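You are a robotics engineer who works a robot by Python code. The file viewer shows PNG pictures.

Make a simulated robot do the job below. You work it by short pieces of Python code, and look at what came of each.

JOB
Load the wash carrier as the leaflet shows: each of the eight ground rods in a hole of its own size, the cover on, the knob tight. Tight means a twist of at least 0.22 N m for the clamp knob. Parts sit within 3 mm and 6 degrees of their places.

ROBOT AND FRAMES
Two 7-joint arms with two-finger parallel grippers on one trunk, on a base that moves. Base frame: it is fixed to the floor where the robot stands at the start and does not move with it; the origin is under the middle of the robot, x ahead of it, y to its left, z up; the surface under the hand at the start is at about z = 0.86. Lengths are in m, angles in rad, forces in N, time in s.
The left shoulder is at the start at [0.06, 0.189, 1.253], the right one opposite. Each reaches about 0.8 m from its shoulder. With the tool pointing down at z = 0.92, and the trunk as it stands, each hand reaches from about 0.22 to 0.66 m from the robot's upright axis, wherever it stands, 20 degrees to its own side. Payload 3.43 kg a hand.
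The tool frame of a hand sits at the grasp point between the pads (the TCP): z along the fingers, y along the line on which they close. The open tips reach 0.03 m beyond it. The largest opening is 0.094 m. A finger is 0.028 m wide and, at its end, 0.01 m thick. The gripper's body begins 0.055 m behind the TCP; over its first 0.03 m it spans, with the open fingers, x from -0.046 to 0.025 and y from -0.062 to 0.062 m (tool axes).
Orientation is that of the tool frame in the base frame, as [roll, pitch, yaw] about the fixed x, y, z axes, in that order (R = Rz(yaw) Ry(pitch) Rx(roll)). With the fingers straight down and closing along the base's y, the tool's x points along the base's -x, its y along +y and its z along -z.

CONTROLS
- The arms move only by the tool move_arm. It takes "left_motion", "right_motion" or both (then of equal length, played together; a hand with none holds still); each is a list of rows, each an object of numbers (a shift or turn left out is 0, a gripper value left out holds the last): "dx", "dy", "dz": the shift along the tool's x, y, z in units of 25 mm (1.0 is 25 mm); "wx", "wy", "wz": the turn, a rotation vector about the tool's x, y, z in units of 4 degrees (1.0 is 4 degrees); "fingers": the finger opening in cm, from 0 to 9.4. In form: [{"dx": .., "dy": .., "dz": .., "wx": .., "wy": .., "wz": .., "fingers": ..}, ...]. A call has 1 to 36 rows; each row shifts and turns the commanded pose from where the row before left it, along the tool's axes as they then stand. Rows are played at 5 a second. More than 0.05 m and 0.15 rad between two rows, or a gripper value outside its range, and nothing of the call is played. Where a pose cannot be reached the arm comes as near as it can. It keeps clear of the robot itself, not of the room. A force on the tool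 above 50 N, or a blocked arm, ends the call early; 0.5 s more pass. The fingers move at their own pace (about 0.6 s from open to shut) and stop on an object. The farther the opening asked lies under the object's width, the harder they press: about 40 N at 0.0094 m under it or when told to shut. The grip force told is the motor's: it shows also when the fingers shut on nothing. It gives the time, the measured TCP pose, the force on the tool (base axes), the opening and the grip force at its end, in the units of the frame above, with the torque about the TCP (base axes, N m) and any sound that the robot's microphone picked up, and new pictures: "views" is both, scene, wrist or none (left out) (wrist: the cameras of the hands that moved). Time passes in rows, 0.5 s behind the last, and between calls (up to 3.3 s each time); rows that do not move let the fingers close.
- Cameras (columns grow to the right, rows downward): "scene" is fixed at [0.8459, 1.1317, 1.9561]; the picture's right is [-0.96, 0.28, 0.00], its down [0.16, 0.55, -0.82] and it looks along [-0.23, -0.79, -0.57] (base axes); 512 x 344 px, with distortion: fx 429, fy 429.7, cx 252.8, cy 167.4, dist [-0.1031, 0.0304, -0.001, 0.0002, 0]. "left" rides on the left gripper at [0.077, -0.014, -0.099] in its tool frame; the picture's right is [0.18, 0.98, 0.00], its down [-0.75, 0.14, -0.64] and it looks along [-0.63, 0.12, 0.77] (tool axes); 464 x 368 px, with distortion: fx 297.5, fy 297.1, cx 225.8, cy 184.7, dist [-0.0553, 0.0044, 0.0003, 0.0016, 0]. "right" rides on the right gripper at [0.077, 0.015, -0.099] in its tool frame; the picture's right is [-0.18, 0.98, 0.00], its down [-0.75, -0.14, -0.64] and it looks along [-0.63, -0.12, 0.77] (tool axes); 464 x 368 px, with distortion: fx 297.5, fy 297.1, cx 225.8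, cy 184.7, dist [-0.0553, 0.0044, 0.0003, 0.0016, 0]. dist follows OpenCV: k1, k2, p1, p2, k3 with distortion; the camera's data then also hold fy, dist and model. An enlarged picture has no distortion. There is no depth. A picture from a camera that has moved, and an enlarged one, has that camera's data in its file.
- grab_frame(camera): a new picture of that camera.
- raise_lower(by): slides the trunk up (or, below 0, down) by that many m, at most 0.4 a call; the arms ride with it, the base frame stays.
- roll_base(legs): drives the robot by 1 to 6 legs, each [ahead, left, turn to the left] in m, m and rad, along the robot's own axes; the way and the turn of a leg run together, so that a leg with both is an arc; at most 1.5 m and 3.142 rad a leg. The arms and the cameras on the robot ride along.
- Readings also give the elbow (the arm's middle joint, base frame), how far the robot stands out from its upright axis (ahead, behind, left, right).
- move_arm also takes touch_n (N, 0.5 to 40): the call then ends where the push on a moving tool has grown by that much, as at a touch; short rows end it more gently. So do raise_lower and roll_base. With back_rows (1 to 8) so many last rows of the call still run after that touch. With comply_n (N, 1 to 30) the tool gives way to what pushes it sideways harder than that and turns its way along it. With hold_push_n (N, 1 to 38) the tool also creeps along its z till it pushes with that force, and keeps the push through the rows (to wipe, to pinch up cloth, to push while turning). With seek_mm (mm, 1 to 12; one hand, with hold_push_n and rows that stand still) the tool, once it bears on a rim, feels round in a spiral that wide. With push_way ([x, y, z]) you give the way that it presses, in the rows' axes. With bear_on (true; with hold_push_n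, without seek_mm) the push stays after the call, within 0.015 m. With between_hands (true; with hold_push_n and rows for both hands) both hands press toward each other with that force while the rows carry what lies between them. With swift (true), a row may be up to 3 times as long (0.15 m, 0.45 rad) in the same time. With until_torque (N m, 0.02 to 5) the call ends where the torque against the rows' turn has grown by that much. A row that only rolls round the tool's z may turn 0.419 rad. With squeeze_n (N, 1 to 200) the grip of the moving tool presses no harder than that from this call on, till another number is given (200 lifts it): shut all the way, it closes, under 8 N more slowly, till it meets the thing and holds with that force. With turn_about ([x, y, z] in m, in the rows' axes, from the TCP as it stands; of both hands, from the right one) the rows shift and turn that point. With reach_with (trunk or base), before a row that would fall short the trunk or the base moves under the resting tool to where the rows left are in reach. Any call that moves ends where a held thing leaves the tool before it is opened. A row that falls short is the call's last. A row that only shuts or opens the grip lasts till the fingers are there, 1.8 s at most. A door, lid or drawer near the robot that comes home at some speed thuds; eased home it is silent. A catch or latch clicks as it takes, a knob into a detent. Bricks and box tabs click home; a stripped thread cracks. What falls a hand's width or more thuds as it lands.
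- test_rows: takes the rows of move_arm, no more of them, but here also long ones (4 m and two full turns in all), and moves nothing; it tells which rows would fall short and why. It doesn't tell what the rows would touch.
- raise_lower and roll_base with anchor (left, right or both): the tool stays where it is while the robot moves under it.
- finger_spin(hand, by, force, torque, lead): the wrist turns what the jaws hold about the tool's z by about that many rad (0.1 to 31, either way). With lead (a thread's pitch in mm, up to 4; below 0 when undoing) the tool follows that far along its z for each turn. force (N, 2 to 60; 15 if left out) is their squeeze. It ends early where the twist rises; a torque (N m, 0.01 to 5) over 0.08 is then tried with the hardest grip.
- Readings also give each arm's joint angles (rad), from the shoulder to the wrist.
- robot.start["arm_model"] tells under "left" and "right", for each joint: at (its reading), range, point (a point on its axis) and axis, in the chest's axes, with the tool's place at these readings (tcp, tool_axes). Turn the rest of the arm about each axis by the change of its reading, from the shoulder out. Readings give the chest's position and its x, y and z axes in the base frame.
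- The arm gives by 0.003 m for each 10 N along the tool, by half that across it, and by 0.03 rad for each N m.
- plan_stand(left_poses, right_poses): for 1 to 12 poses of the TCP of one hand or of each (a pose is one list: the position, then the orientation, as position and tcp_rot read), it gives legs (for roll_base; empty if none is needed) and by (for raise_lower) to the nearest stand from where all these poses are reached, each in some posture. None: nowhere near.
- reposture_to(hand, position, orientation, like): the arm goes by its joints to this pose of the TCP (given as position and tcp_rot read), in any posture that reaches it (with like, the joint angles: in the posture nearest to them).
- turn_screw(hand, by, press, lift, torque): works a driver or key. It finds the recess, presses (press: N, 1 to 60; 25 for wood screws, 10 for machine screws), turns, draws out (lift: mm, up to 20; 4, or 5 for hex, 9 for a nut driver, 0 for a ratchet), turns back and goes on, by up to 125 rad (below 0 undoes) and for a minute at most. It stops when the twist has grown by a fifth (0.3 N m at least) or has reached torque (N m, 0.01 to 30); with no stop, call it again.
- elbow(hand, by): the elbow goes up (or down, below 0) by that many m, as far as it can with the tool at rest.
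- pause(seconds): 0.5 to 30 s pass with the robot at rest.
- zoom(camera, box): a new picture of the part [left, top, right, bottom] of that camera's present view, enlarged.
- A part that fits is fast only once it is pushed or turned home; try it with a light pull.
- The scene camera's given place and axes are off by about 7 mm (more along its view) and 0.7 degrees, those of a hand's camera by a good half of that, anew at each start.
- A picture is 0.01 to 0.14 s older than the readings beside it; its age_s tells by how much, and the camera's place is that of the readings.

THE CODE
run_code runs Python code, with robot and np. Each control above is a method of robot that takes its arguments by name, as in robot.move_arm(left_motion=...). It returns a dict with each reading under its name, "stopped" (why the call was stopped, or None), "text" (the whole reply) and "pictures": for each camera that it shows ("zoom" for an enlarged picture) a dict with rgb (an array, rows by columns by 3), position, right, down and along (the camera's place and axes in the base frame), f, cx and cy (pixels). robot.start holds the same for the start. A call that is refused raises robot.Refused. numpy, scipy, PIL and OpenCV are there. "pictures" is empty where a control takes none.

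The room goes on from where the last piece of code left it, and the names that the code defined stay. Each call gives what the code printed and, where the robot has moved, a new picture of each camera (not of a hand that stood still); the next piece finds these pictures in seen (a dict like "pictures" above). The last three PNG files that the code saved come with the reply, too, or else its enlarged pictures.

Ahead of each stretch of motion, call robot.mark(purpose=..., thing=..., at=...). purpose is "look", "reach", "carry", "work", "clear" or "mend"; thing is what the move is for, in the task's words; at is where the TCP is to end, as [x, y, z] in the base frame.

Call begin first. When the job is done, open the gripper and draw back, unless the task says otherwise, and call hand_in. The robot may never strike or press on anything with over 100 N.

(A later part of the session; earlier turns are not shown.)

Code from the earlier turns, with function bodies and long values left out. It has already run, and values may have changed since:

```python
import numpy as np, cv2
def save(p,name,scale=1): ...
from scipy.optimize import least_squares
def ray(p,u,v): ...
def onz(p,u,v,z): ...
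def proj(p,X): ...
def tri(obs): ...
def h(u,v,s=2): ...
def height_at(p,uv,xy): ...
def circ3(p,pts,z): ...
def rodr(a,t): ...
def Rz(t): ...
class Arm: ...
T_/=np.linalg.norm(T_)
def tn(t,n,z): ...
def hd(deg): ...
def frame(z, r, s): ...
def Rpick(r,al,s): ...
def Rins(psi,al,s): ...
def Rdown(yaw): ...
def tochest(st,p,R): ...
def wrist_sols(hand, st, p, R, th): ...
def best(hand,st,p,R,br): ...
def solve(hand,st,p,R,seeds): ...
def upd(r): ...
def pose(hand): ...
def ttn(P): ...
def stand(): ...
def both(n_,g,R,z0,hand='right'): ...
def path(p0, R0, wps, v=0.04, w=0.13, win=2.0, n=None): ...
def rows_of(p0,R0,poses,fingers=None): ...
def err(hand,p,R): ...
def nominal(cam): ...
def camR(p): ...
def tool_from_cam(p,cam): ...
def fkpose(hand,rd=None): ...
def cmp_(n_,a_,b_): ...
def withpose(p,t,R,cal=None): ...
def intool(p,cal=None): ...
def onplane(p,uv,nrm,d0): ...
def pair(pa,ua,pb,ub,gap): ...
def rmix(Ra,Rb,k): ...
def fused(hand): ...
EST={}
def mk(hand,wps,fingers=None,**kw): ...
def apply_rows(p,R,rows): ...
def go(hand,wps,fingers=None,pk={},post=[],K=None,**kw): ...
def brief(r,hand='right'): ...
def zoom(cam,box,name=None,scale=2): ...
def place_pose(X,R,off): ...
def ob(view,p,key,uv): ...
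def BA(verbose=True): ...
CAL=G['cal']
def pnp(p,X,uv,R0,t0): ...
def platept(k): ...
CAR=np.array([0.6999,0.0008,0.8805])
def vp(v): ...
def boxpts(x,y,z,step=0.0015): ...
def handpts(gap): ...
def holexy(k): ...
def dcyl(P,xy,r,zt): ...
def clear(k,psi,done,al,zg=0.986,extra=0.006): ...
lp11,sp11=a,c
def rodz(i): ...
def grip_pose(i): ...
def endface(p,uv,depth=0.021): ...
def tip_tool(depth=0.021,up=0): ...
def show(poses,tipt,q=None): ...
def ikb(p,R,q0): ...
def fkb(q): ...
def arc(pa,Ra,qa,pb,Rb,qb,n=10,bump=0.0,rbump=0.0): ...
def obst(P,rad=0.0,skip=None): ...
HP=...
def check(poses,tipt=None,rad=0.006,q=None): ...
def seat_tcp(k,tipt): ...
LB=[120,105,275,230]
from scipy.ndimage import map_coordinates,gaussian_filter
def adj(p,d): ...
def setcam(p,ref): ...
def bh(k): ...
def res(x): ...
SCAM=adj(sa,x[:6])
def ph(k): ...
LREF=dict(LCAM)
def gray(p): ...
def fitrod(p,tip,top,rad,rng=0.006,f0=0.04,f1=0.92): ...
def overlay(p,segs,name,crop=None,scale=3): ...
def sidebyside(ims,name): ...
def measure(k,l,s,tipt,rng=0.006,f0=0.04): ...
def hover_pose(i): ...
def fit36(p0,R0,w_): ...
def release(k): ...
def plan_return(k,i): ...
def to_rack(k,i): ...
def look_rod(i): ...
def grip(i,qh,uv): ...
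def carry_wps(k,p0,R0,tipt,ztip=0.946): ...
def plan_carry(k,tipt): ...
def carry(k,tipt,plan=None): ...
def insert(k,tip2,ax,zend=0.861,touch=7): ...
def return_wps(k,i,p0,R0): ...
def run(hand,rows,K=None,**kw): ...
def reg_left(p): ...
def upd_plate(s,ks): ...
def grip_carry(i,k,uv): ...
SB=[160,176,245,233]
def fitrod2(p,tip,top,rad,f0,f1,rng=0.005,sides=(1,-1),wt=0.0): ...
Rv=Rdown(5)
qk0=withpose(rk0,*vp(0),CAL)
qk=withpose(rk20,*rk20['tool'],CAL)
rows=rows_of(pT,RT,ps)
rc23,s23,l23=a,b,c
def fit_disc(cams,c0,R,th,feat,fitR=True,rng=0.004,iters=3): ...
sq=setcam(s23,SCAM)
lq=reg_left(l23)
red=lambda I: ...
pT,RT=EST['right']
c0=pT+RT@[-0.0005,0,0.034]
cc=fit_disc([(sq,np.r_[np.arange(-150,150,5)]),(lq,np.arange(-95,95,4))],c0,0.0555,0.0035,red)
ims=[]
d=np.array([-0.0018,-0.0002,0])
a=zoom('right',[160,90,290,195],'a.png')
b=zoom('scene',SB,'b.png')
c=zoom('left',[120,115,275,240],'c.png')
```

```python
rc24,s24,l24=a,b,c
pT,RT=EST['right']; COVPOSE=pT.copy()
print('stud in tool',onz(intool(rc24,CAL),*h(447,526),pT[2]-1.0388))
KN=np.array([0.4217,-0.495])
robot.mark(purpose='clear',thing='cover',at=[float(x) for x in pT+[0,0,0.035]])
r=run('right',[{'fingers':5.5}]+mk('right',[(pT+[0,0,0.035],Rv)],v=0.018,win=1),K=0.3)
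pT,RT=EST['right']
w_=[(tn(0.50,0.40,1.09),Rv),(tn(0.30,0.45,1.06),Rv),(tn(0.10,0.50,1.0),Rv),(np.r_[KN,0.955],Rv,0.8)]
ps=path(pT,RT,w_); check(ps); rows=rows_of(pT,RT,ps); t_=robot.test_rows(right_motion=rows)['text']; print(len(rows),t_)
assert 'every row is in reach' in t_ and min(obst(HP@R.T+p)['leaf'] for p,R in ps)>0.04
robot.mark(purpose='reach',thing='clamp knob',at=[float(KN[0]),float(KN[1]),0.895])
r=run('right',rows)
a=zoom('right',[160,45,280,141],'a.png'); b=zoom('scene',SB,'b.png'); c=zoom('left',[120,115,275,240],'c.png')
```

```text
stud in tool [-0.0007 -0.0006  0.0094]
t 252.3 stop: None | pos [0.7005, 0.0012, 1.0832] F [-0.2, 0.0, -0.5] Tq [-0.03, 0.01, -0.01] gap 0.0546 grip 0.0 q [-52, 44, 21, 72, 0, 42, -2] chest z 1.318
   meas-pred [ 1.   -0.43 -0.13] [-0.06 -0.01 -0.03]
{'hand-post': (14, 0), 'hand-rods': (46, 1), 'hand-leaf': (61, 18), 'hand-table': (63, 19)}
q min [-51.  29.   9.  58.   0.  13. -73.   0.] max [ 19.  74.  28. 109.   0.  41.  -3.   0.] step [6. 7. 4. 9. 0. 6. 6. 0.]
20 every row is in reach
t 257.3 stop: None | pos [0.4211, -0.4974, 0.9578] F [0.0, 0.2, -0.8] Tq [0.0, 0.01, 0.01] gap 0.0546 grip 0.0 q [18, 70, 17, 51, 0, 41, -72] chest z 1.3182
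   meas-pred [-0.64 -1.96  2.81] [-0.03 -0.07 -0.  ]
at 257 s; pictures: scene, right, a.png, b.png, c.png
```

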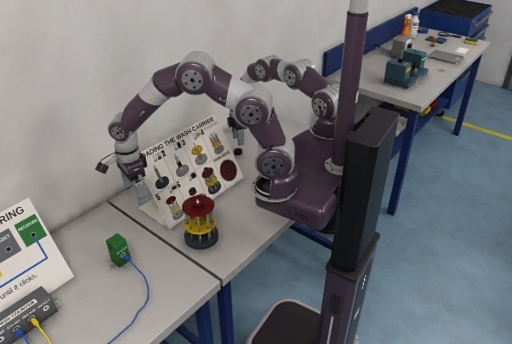

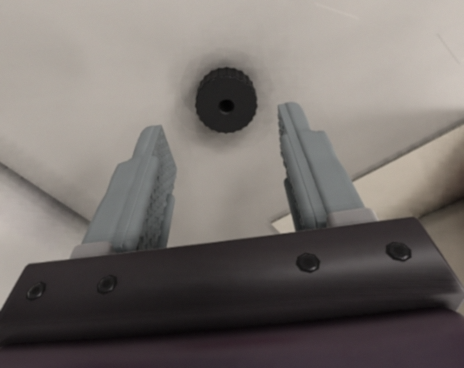

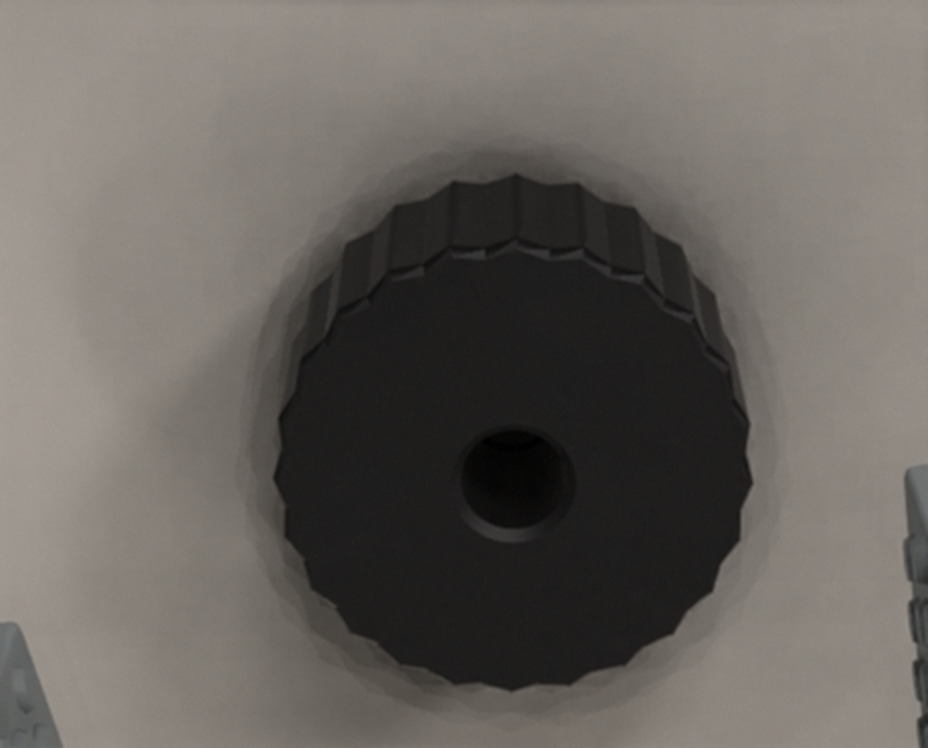

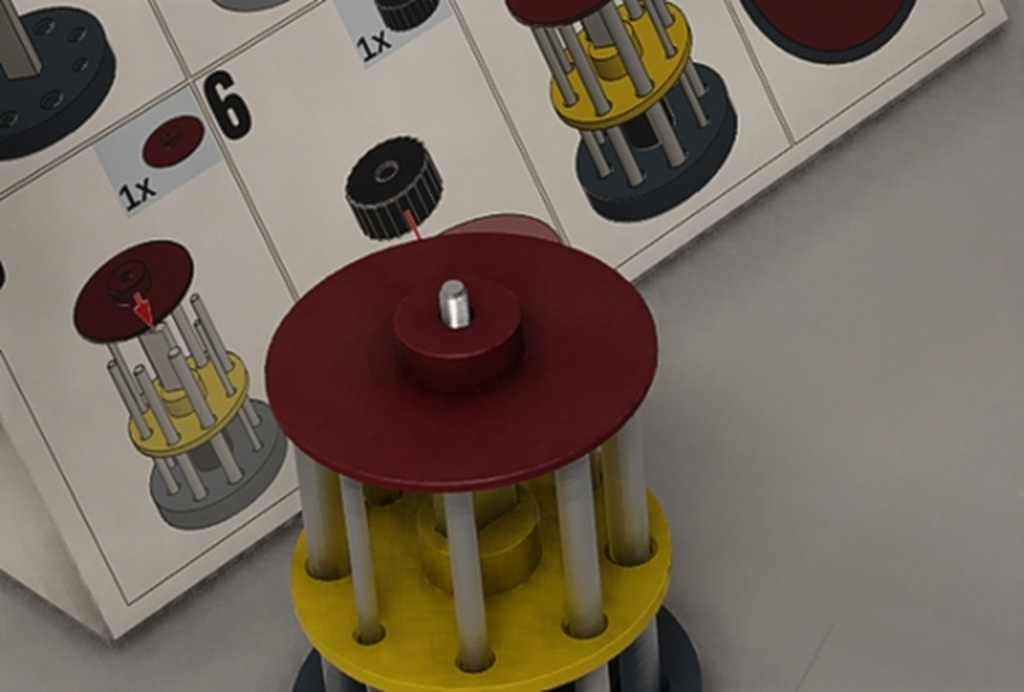

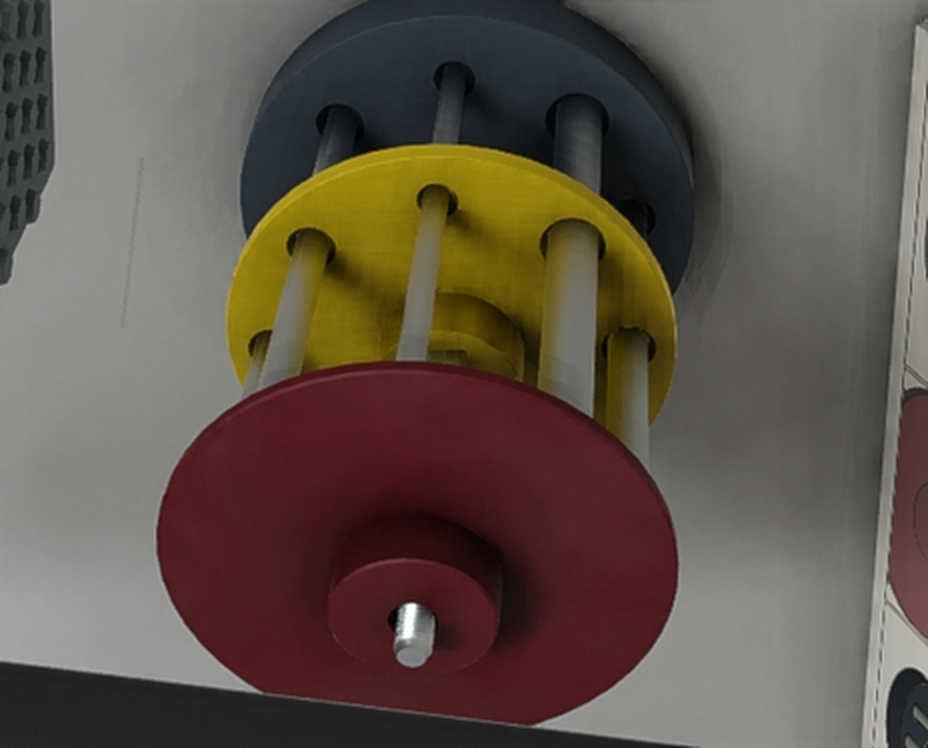

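```python
rk25=a; q_=withpose(rk25,*EST['right'],CAL)
K_,e=tri([(qk0,*h(452,422)),(qk,*h(429,432)),(q_,*h(514,483))]); print(K_,e)
for z in (0.881,0.883): print(z,circ3(q_,[h(*v) for v in [(274,478),(752,483),(512,692),(516,240),(350,633),(674,632)]],z),onz(q_,*h(514,483),z))
kc=circ3(q_,[h(*v) for v in [(274,478),(752,483),(512,692),(516,240),(350,633),(674,632)]],0.882)[0]
gp=np.r_[kc,0.8958]
robot.mark(purpose='reach',thing='clamp knob',at=[float(x) for x in gp])
r=go('right',[(gp+[0,0,0.025],Rv),(gp,Rv,0.8)],fingers=5.0,pk=dict(v=0.014),post=[{'fingers':0}])
a=zoom('right',[160,90,290,195],'a.png')
```

```text
[ 0.4234 -0.4955  0.8832] [array([-0.55,  0.7 ]), array([3.71, 4.22]), array([-2.75, -6.39])]
0.881 (array([ 0.4254, -0.4953]), np.float64(0.019925678916654806), np.float64(6.35023799916111e-05)) [ 0.4256 -0.4952  0.881 ]
0.883 (array([ 0.4245, -0.4952]), np.float64(0.019700077636565474), np.float64(6.27833973054076e-05)) [ 0.4246 -0.4951  0.883 ]
t 259.5 stop: None | pos [0.4246, -0.4935, 0.8944] F [-0.1, -0.1, 0.6] Tq [-0.02, -0.03, 0.03] gap 0.0384 grip 39.7 q [17, 83, 14, 42, 0, 41, -72] chest z 1.3182
   meas-pred [-0.42  2.31 -1.63] [ 0.1   0.04 -0.03]
at 260 s; pictures: scene, right, a.png
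```

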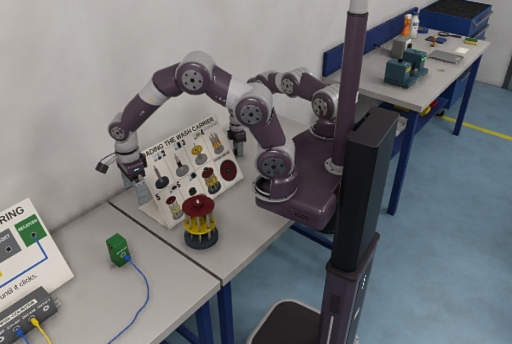

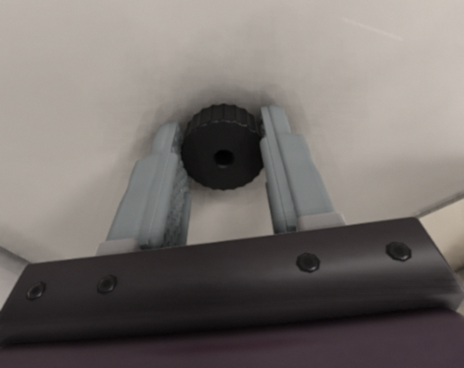

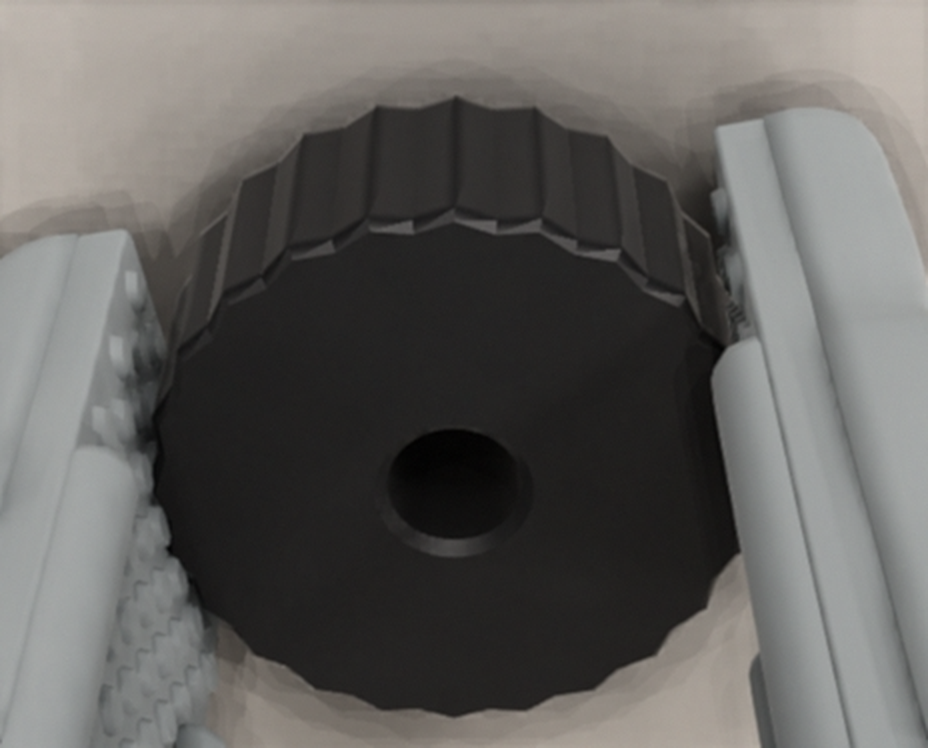

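```python
rk26=a; ct=intool(rk26,CAL)
pts=[h(*v) for v in [(456,209),(455,717),(385,711),(527,711),(200,608),(709,608),(156,486),(314,689),(597,689)]]
for z in (0.011,0.0125,0.014): print(z,circ3(ct,pts,z),onz(ct,*h(454,490),z))
pT,RT=EST['right']
w_=[(pT+[0,0,0.045],Rv,0.6),(tn(0.11,0.50,1.02),Rv),(tn(0.33,0.45,1.09),Rv),(np.r_[CAR[:2]-0.02*T_[:2],1.092],Rv),(np.r_[CAR[:2],1.083],Rv,0.4)]
ps=path(pT,RT,w_); check(ps); rows=rows_of(pT,RT,ps); t_=robot.test_rows(right_motion=rows)['text']; print(len(rows),t_)
assert 'every row is in reach' in t_ and min(obst(HP@R.T+p)['leaf'] for p,R in ps)>0.04
robot.mark(purpose='carry',thing='clamp knob',at=[float(CAR[0]),float(CAR[1]),1.072])
r=run('right',rows)
a=zoom('right',[80,0,360,225],'a.png'); b=zoom('scene',SB,'b.png'); c=zoom('left',[120,115,275,240],'c.png')
```

```text
0.011 (array([0.001 , 0.0004]), np.float64(0.019561021174075623), np.float64(0.00026924460745286066)) [0.0008 0.0002 0.011 ]
0.0125 (array([-0.0001,  0.0002]), np.float64(0.01982462925766982), np.float64(0.0002728729995678386)) [-0.0002  0.      0.0125]
0.014 (array([-0.0011,  0.0001]), np.float64(0.020088237341264012), np.float64(0.0002765013916828027)) [-0.0012 -0.0002  0.014 ]
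{'hand-post': (14, 21), 'hand-rods': (47, 21), 'hand-leaf': (57, 2), 'hand-table': (9, 0)}
q min [-52.  27.  10.  45.   0.  16. -72.   0.] max [ 18.  82.  27. 109.   0.  41.  -3.   0.] step [ 6.  9.  4. 11.  0.  6.  6.  0.]
22 every row is in reach
t 265.0 stop: None | pos [0.6981, 0.0015, 1.0821] F [0.1, 0.3, -1.0] Tq [0.02, 0.0, 0.01] gap 0.0384 grip 40.1 q [-52, 44, 23, 71, 0, 42, -2] chest z 1.3185
   meas-pred [-1.76  0.95 -0.97] [ 0.02  0.14 -0.09]
at 265 s; pictures: scene, right, a.png, b.png, c.png
```

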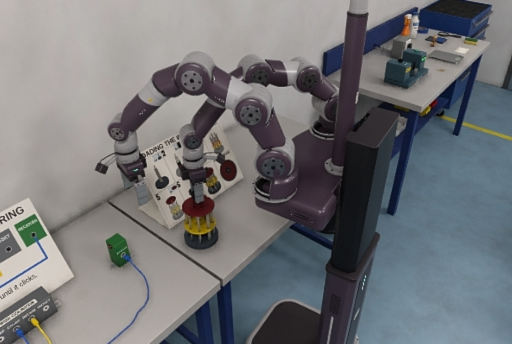

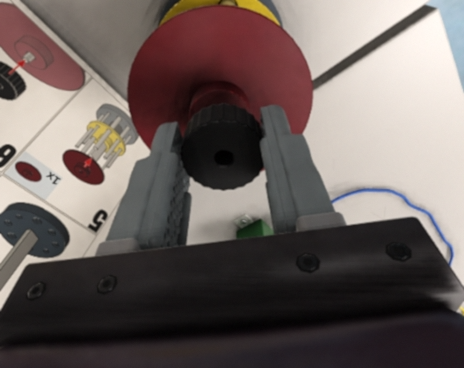

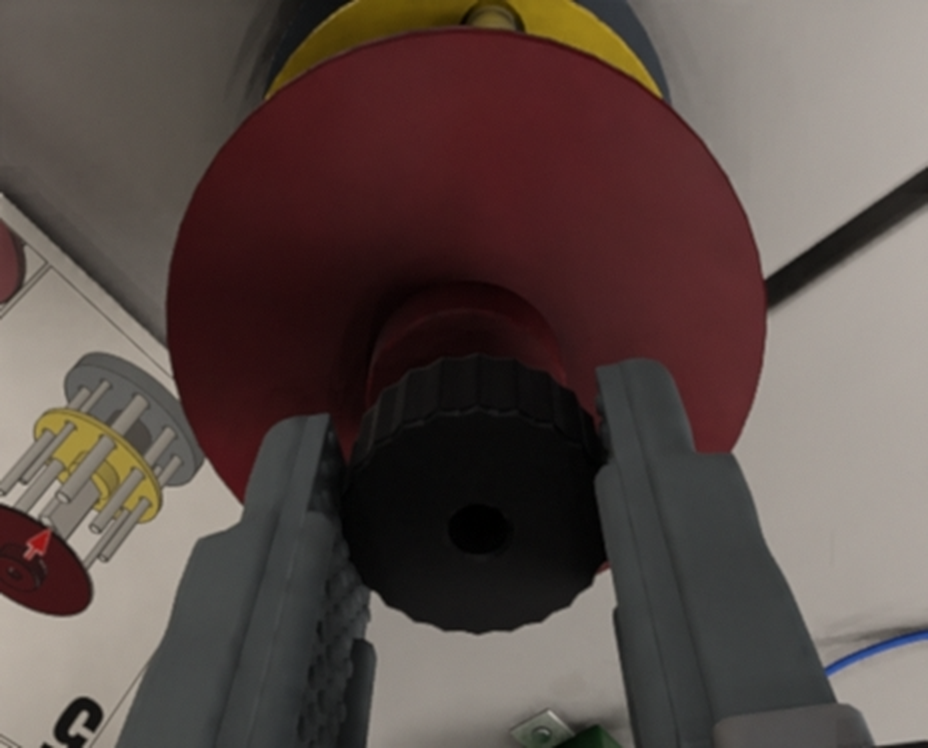

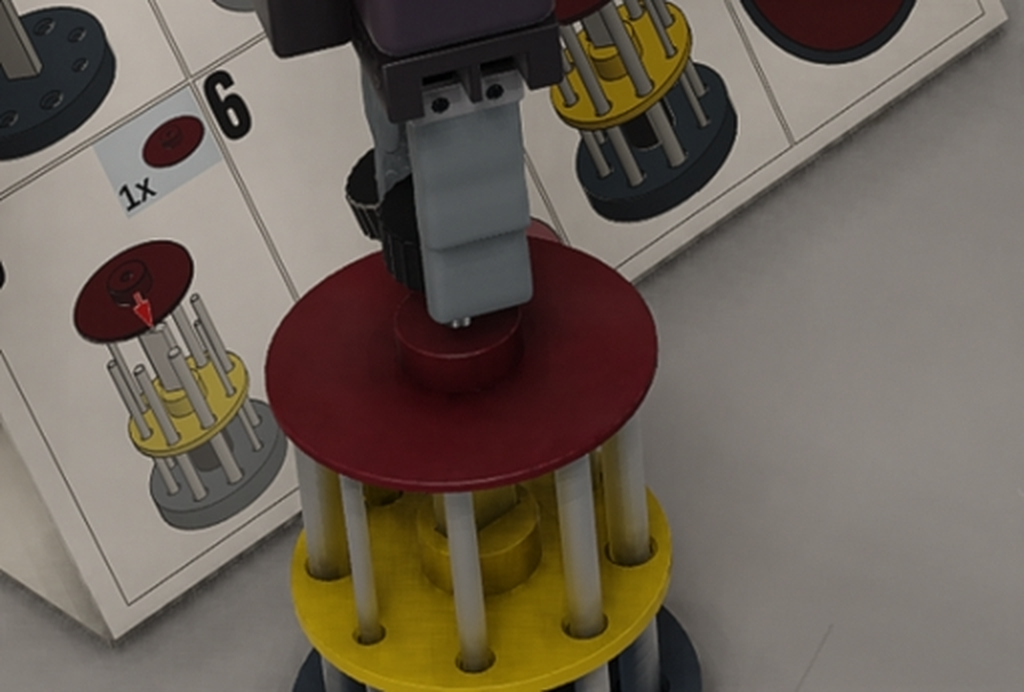

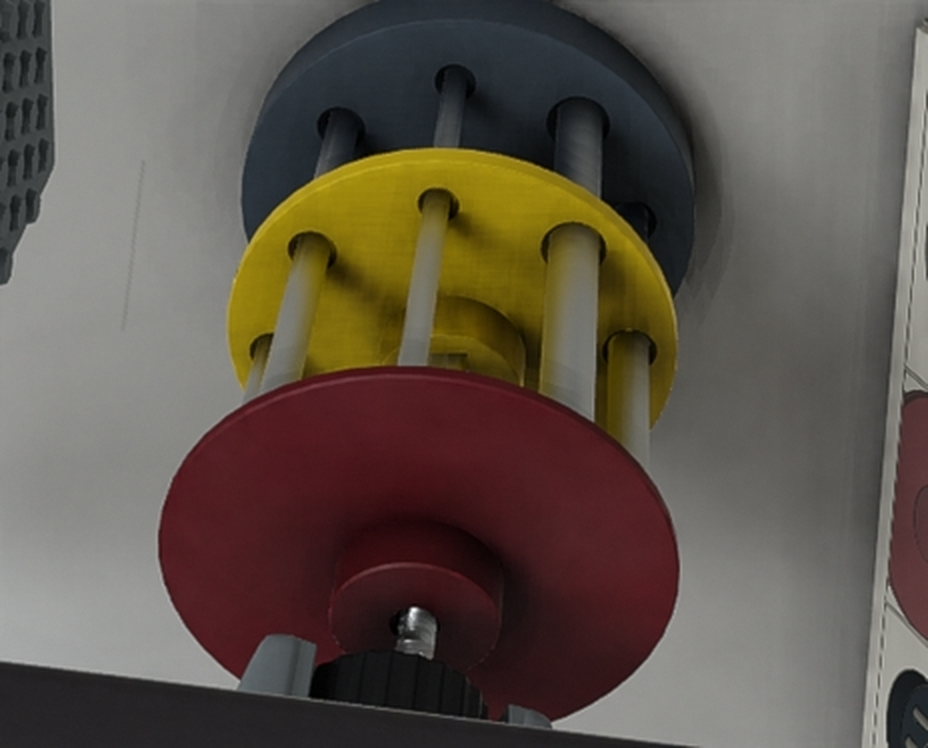

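```python
rk27,s27,l27=a,b,c
pT,RT=EST['right']
def disc1(p,pose_,c0,R=None):
    q_=withpose(p,*pose_,CAL); c=np.array(c0,float); rng=0.005; Rr=R or 0.0553
    F=gaussian_filter(red(np.asarray(p['rgb']).astype(float)),0.7)
    for it in range(3):
        obs=[]; v=q_['position']-c; va=np.degrees(np.arctan2(v[1],v[0]))
        for a_ in np.arange(-125,126,3):
            z=-0.0035 if np.cos(np.radians(a_))>Rr/np.hypot(v[0],v[1]) else 0
            ds=np.arange(-rng,rng,0.00005); uv=proj(q_,c+[0,0,z]+(Rr+ds[:,None])*hd(va+a_))
            g=-np.gradient(gaussian_filter(map_coordinates(F,[uv[:,1],uv[:,0]],order=1),2)); j=g.argmax()
            if 3<j<len(ds)-4 and abs(a_)>35: obs.append((z,uv[j]))
        def rs(x):
            zz,rr=(x[2],Rr) if R else (c0[2],x[2])
            return np.array([np.linalg.norm(onz(q_,*uv,zz+z)[:2]-x[:2])-rr for z,uv in obs])/0.0002
        s__=least_squares(rs,np.r_[c[:2],c[2] if R else Rr],x_scale=1e-3,loss='cauchy'); c[:2]=s__.x[:2]; rng=0.002
        if R: c[2]=s__.x[2]
        else: Rr=s__.x[2]
    print(len(obs),np.median(np.abs(s__.fun)).round(2),c,Rr); return c,Rr
c_h,R_h=disc1(rc23,(pT,RT),pT+RT@[-0.0005,0,0.0335]); print('held cover in tool',RT.T@(c_h-pT))
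c_n,_=disc1(rk27,(pT,RT),np.r_[CAR[:2],1.0155],R_h); print('cover now in tool',RT.T@(c_n-pT))
sq=setcam(s27,SCAM); sq0=setcam(s24,SCAM)
for n_,p_,uvs,g_,z in [('now',sq,[(428,305),(532,290)],0.0384,pT[2]-0.026),('cover seated',sq0,[(434,392),(536,375)],0.0347,1.0481-0.026)]:
    P=np.mean([onz(p_,*h(*u),z) for u in uvs],0); print(n_,((P-hd(95)*(g_/2+0.005)-CAR)*1e3).round(2))
print('EST',((pT-CAR)*1e3).round(2))
```

```text
60 0.26 [0.6983 0.0018 1.0487] 0.05523996172465909
held cover in tool [0.0001 0.0002 0.0335]
60 0.42 [ 0.6994 -0.0005  1.0151] 0.05523996172465909
cover now in tool [-0.0009 -0.0022  0.0671]
now [ -1.65   3.43 175.67]
cover seated [ -1.24   1.69 141.6 ]
EST [ -1.49   0.8  201.67]
at 265 s; pictures: none, as the robot has not moved
```

```python
d=np.array([0.0014,-0.0024,0])
r=go('right',[(pT+d+[0,0,-0.003],Rv),(pT+d+[0,0,-0.022],Rv,0.8)],pk=dict(v=0.0025,win=1),touch_n=5)
a=zoom('right',[80,0,360,225],'a.png'); b=zoom('scene',SB,'b.png'); c=zoom('left',[120,115,275,240],'c.png')
pT,RT=EST['right']; c_n,_=disc1(a,(pT,RT),np.r_[CAR[:2],1.0155],R_h); print('cover now in tool',RT.T@(c_n-pT))
```

```text
t 267.4 stop: stopped in row 10 (right hand): the force on the tool changed by as much as was asked; the commanded pose now lies on the row's line, as far along as the tool got | pos [0.7001, 0.0004, 1.0669] F [-0.5, 3.0, -0.6] Tq [-0.09, 0.06, 0.0] gap 0.0384 grip 40.3 q [-52, 46, 23, 70, 0, 41, -3] chest z 1.3178
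    ["stopped in row 10 (right hand): the force on the tool changed by as much as was asked; the commanded pose now lies on the row's line, as far along as the tool got"]
   meas-pred [0.48 1.81 6.66] [-0.02  0.17 -0.  ]
59 0.28 [0.6999 0.0016 1.0137] 0.05523996172465909
cover now in tool [0.0003 0.0006 0.0531]
at 267 s; pictures: scene, right, a.png, b.png, c.png
```

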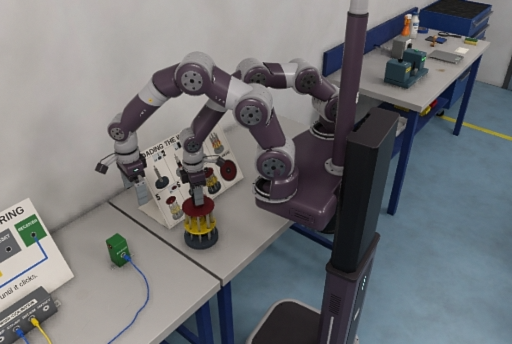

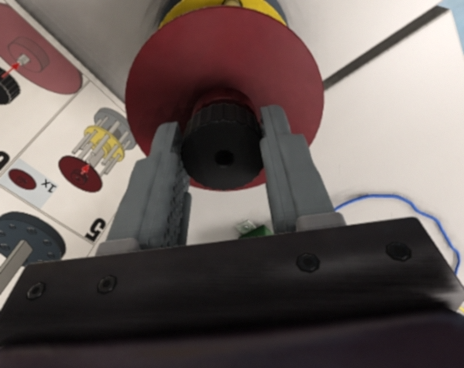

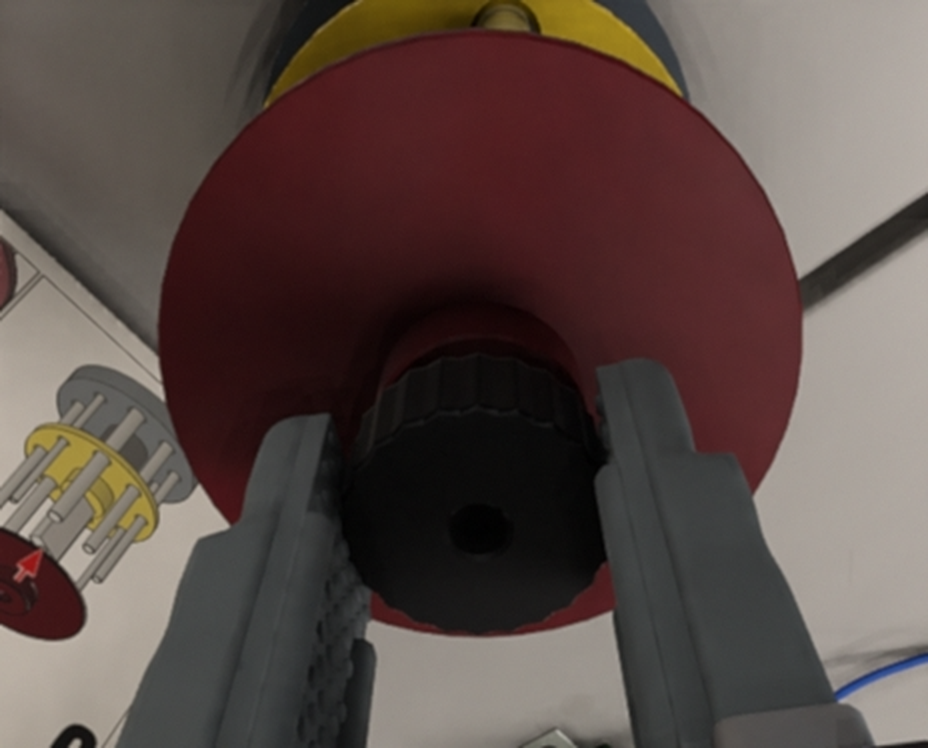

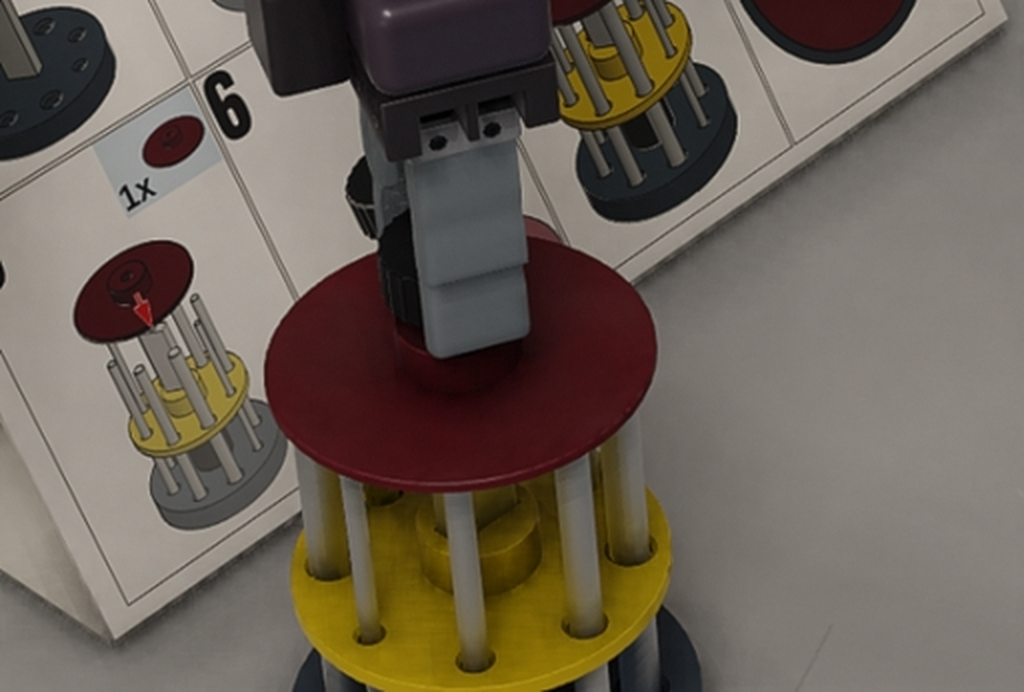

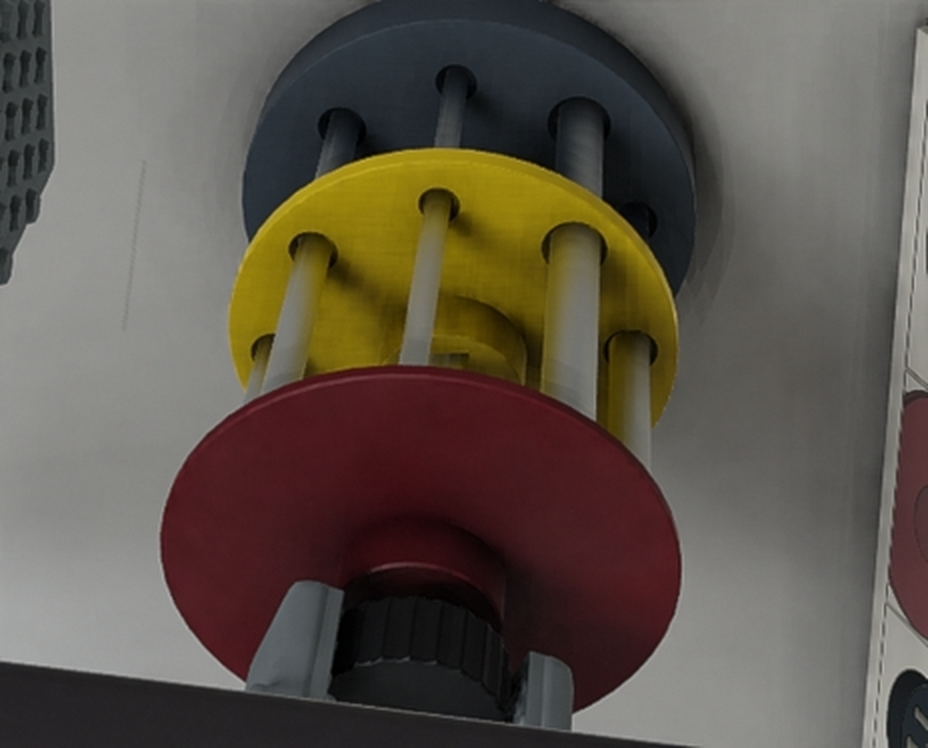

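```python
pT,RT=EST['right']
robot.mark(purpose='work',thing='clamp knob',at=[float(pT[0]),float(pT[1]),float(pT[2]-0.0035)])
dl=RT.T@np.array([-0.00005,0.0004,0])/0.025
rows=[dict(dx=float(dl[0]),dy=float(dl[1]),dz=0.02,wz=1.0)]+[dict(wz=3.5,dz=0.002) for _ in range(6)]+[dict(wz=1.5),{},{},{}]
r=run('right',rows,until_torque=0.2,K=0.5)
print(r['text'])
a=zoom('right',[80,0,360,225],'a.png'); b=zoom('scene',SB,'b.png'); c=zoom('left',[120,115,275,240],'c.png')
pT,RT=EST['right']; c_n,_=disc1(a,(pT,RT),np.r_[CAR[:2],1.0145],R_h); print('cover now in tool',RT.T@(c_n-pT))
```

```text
t 269.7 stop: None | pos [0.7004, 0.0006, 1.0666] F [-0.84, 6.53, -0.18] Tq [0.21, -0.1, 0.02] gap 0.0384 grip 40.1 q [-51, 46, 23, 70, 1, 41, 91] chest z 1.3181
   meas-pred [ 0.47 -0.39  1.01] [0.24 0.11 0.12]
time_s: 269.7
left_position: [0.8925, 0.0616, 1.1827]
left_tcp_rot: [3.139, 0.002, 0.348]
left_contact_force: [0.1, -0.8, -0.4]
left_mean force: [-0.32, -0.27, 0.09]
left_wrist_torque: [0.01, -0.02, 0.01]
left_finger_gap: 0.0941
left_grip_force: 0.0
left_joint angles: [0.452, 0.374, 0.445, 1.508, 0.002, 0.813, -2.388]
left_elbow: [0.6855, 0.1464, 1.5499]
right_position: [0.7004, 0.0006, 1.0666]
right_tcp_rot: [-3.139, -0.005, 1.59]
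right_contact_force: [-1.8, 6.8, -0.8]
right_mean force: [-0.84, 6.53, -0.18]
right_wrist_torque: [0.21, -0.1, 0.02]
right_finger_gap: 0.0384
right_grip_force: 40.1
right_joint angles: [-0.897, 0.796, 0.408, 1.218, 0.009, 0.719, 1.583]
right_elbow: [0.4928, -0.0096, 1.4553]
right joints allow a turn about the tool's z of: [1.396, -4.538]
trunk travel left (down, up): [-0.89, 0.1]
robot x, y, heading: [0.3272, 0.1467, -0.859]
stands out: [0.5, 0.234, 0.476, 0.278]
chest position: [0.3265, 0.1495, 1.3181]
chest axes: [[0.6531, -0.7573, -0.0006], [0.7573, 0.6531, -0.0024], [0.0022, 0.0011, 1.0]]
60 0.25 [0.7003 0.0019 1.0138] 0.05523996172465909
cover now in tool [ 0.0007 -0.0001  0.0527]
at 270 s; pictures: scene, right, a.png, b.png, c.png
```

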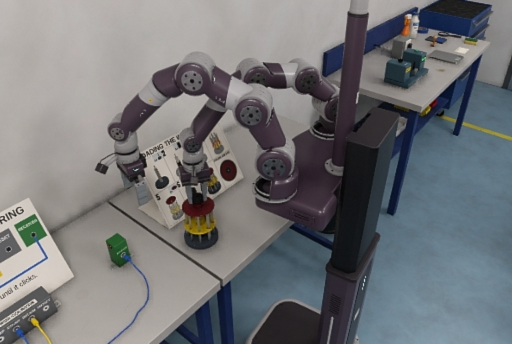

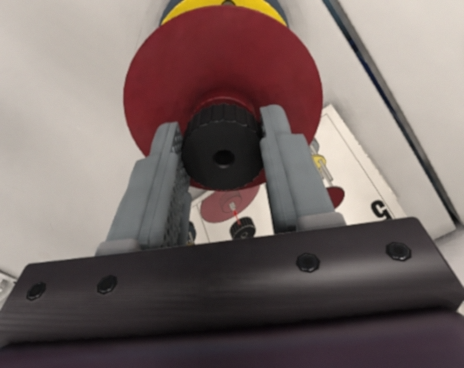

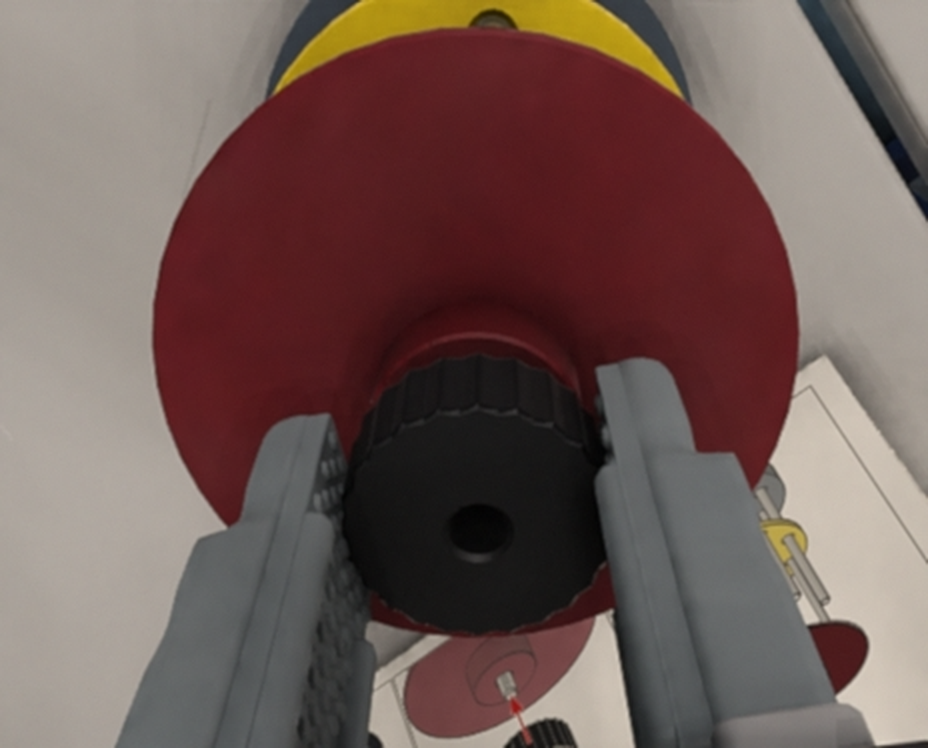

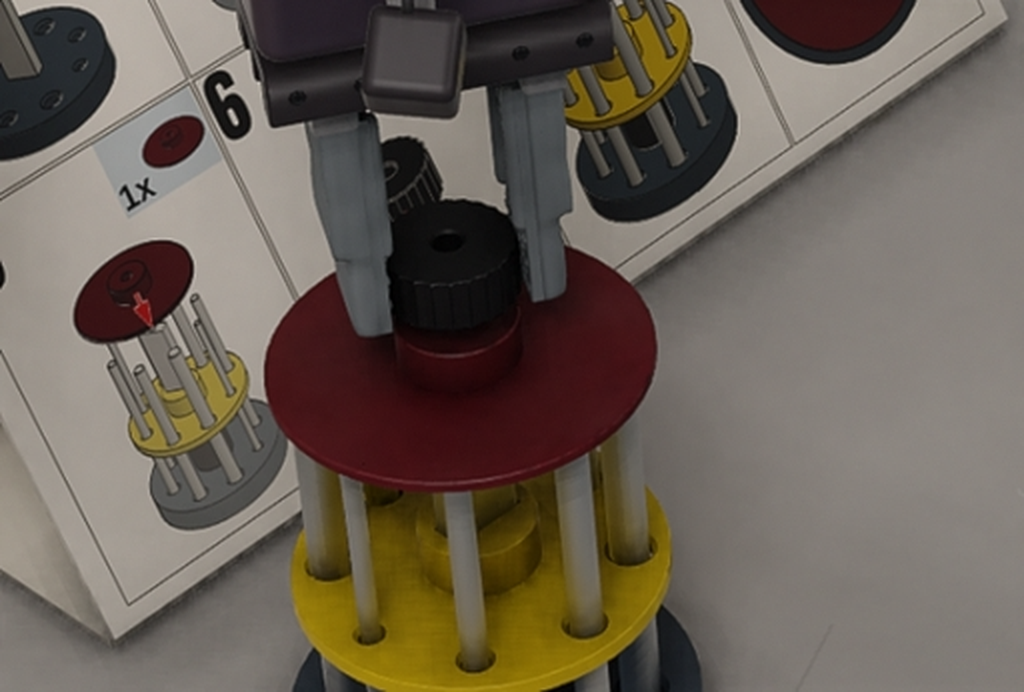

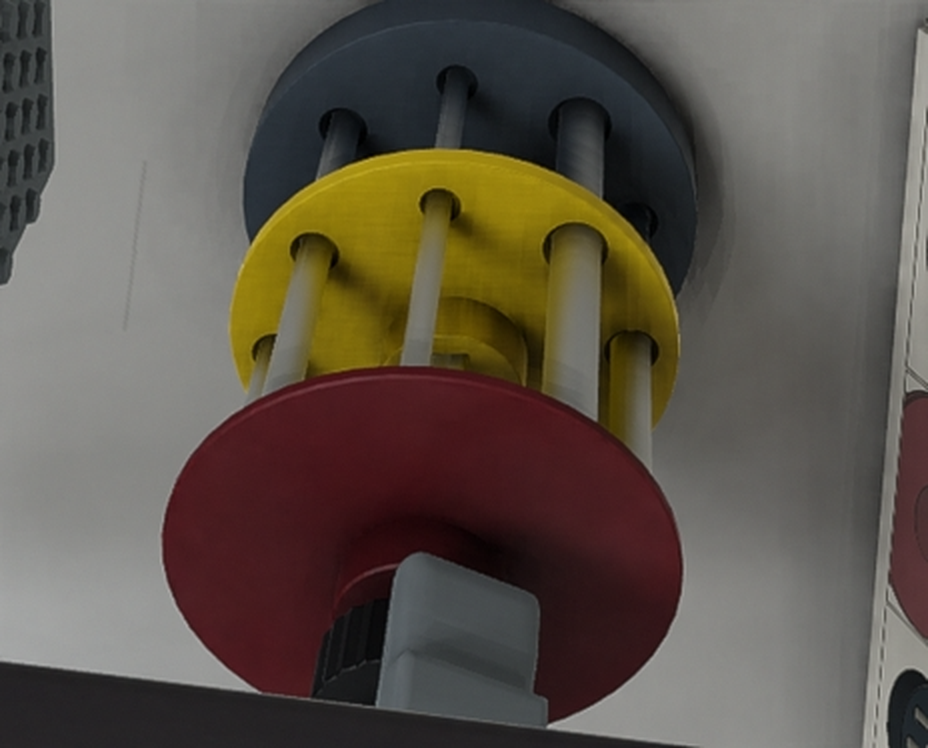

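```python
pT,RT=EST['right']
dl=RT.T@np.array([-0.00015,0.0012,0])/0.025
r=run('right',[dict(dx=float(dl[0]),dy=float(dl[1])),{},{},{},{}],K=0.3)
```

```text
t 270.8 stop: None | pos [0.7004, 0.0008, 1.0666] F [0.44, 2.46, 2.34] Tq [0.2, -0.12, 0.0] gap 0.0384 grip 40.0 q [-52, 46, 23, 70, 0, 41, 91] chest z 1.3187
   meas-pred [ 0.4  -1.19  0.47] [0.05 0.07 0.08]
at 271 s; pictures: scene
```

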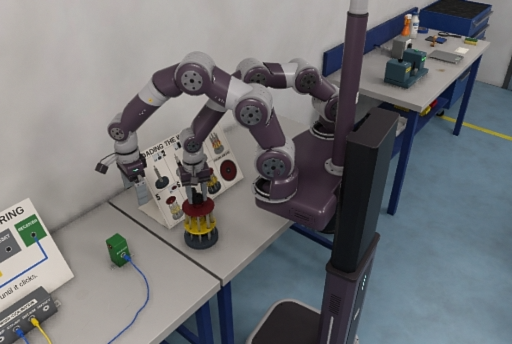

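```python
r=upd(robot.finger_spin(hand='right',by=22.0,lead=1.25,torque=0.33)); print(r['text'])
f=fused('right'); EST['right']=f
a=zoom('right',[80,0,360,225],'a.png'); b=zoom('scene',[160,186,245,243],'b.png'); c=zoom('left',[120,115,275,240],'c.png')
```

```text
time_s: 330.5
left_position: [0.8912, 0.0613, 1.1826]
left_tcp_rot: [3.139, 0.002, 0.347]
left_contact_force: [0.2, 0.1, 0.4]
left_mean force: [0.02, -0.04, 0.09]
left_wrist_torque: [0.02, 0.03, 0.0]
left_finger_gap: 0.0941
left_grip_force: 0.0
left_joint angles: [0.454, 0.374, 0.447, 1.51, 0.002, 0.813, -2.389]
left_elbow: [0.6855, 0.1464, 1.5499]
right_position: [0.6996, -0.0009, 1.0644]
right_tcp_rot: [-3.136, -0.013, 0.526]
right_contact_force: [0.2, -0.6, -0.2]
right_mean force: [0.51, 0.14, -0.04]
right_wrist_torque: [0.02, -0.02, 0.02]
right_finger_gap: 0.0585
right_grip_force: 0.1
right_joint angles: [-0.897, 0.784, 0.442, 1.204, 0.016, 0.702, 2.642]
right_elbow: [0.4931, -0.013, 1.4512]
trunk travel left (down, up): [-0.89, 0.1]
robot x, y, heading: [0.3271, 0.1467, -0.859]
stands out: [0.501, 0.234, 0.476, 0.279]
chest position: [0.3257, 0.1482, 1.3173]
chest axes: [[0.653, -0.7573, -0.0016], [0.7573, 0.653, -0.0016], [0.0022, -0.0001, 1.0]]
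fingers rolled: 16.755
strokes: 6
at 331 s; pictures: scene, right, a.png, b.png, c.png
```

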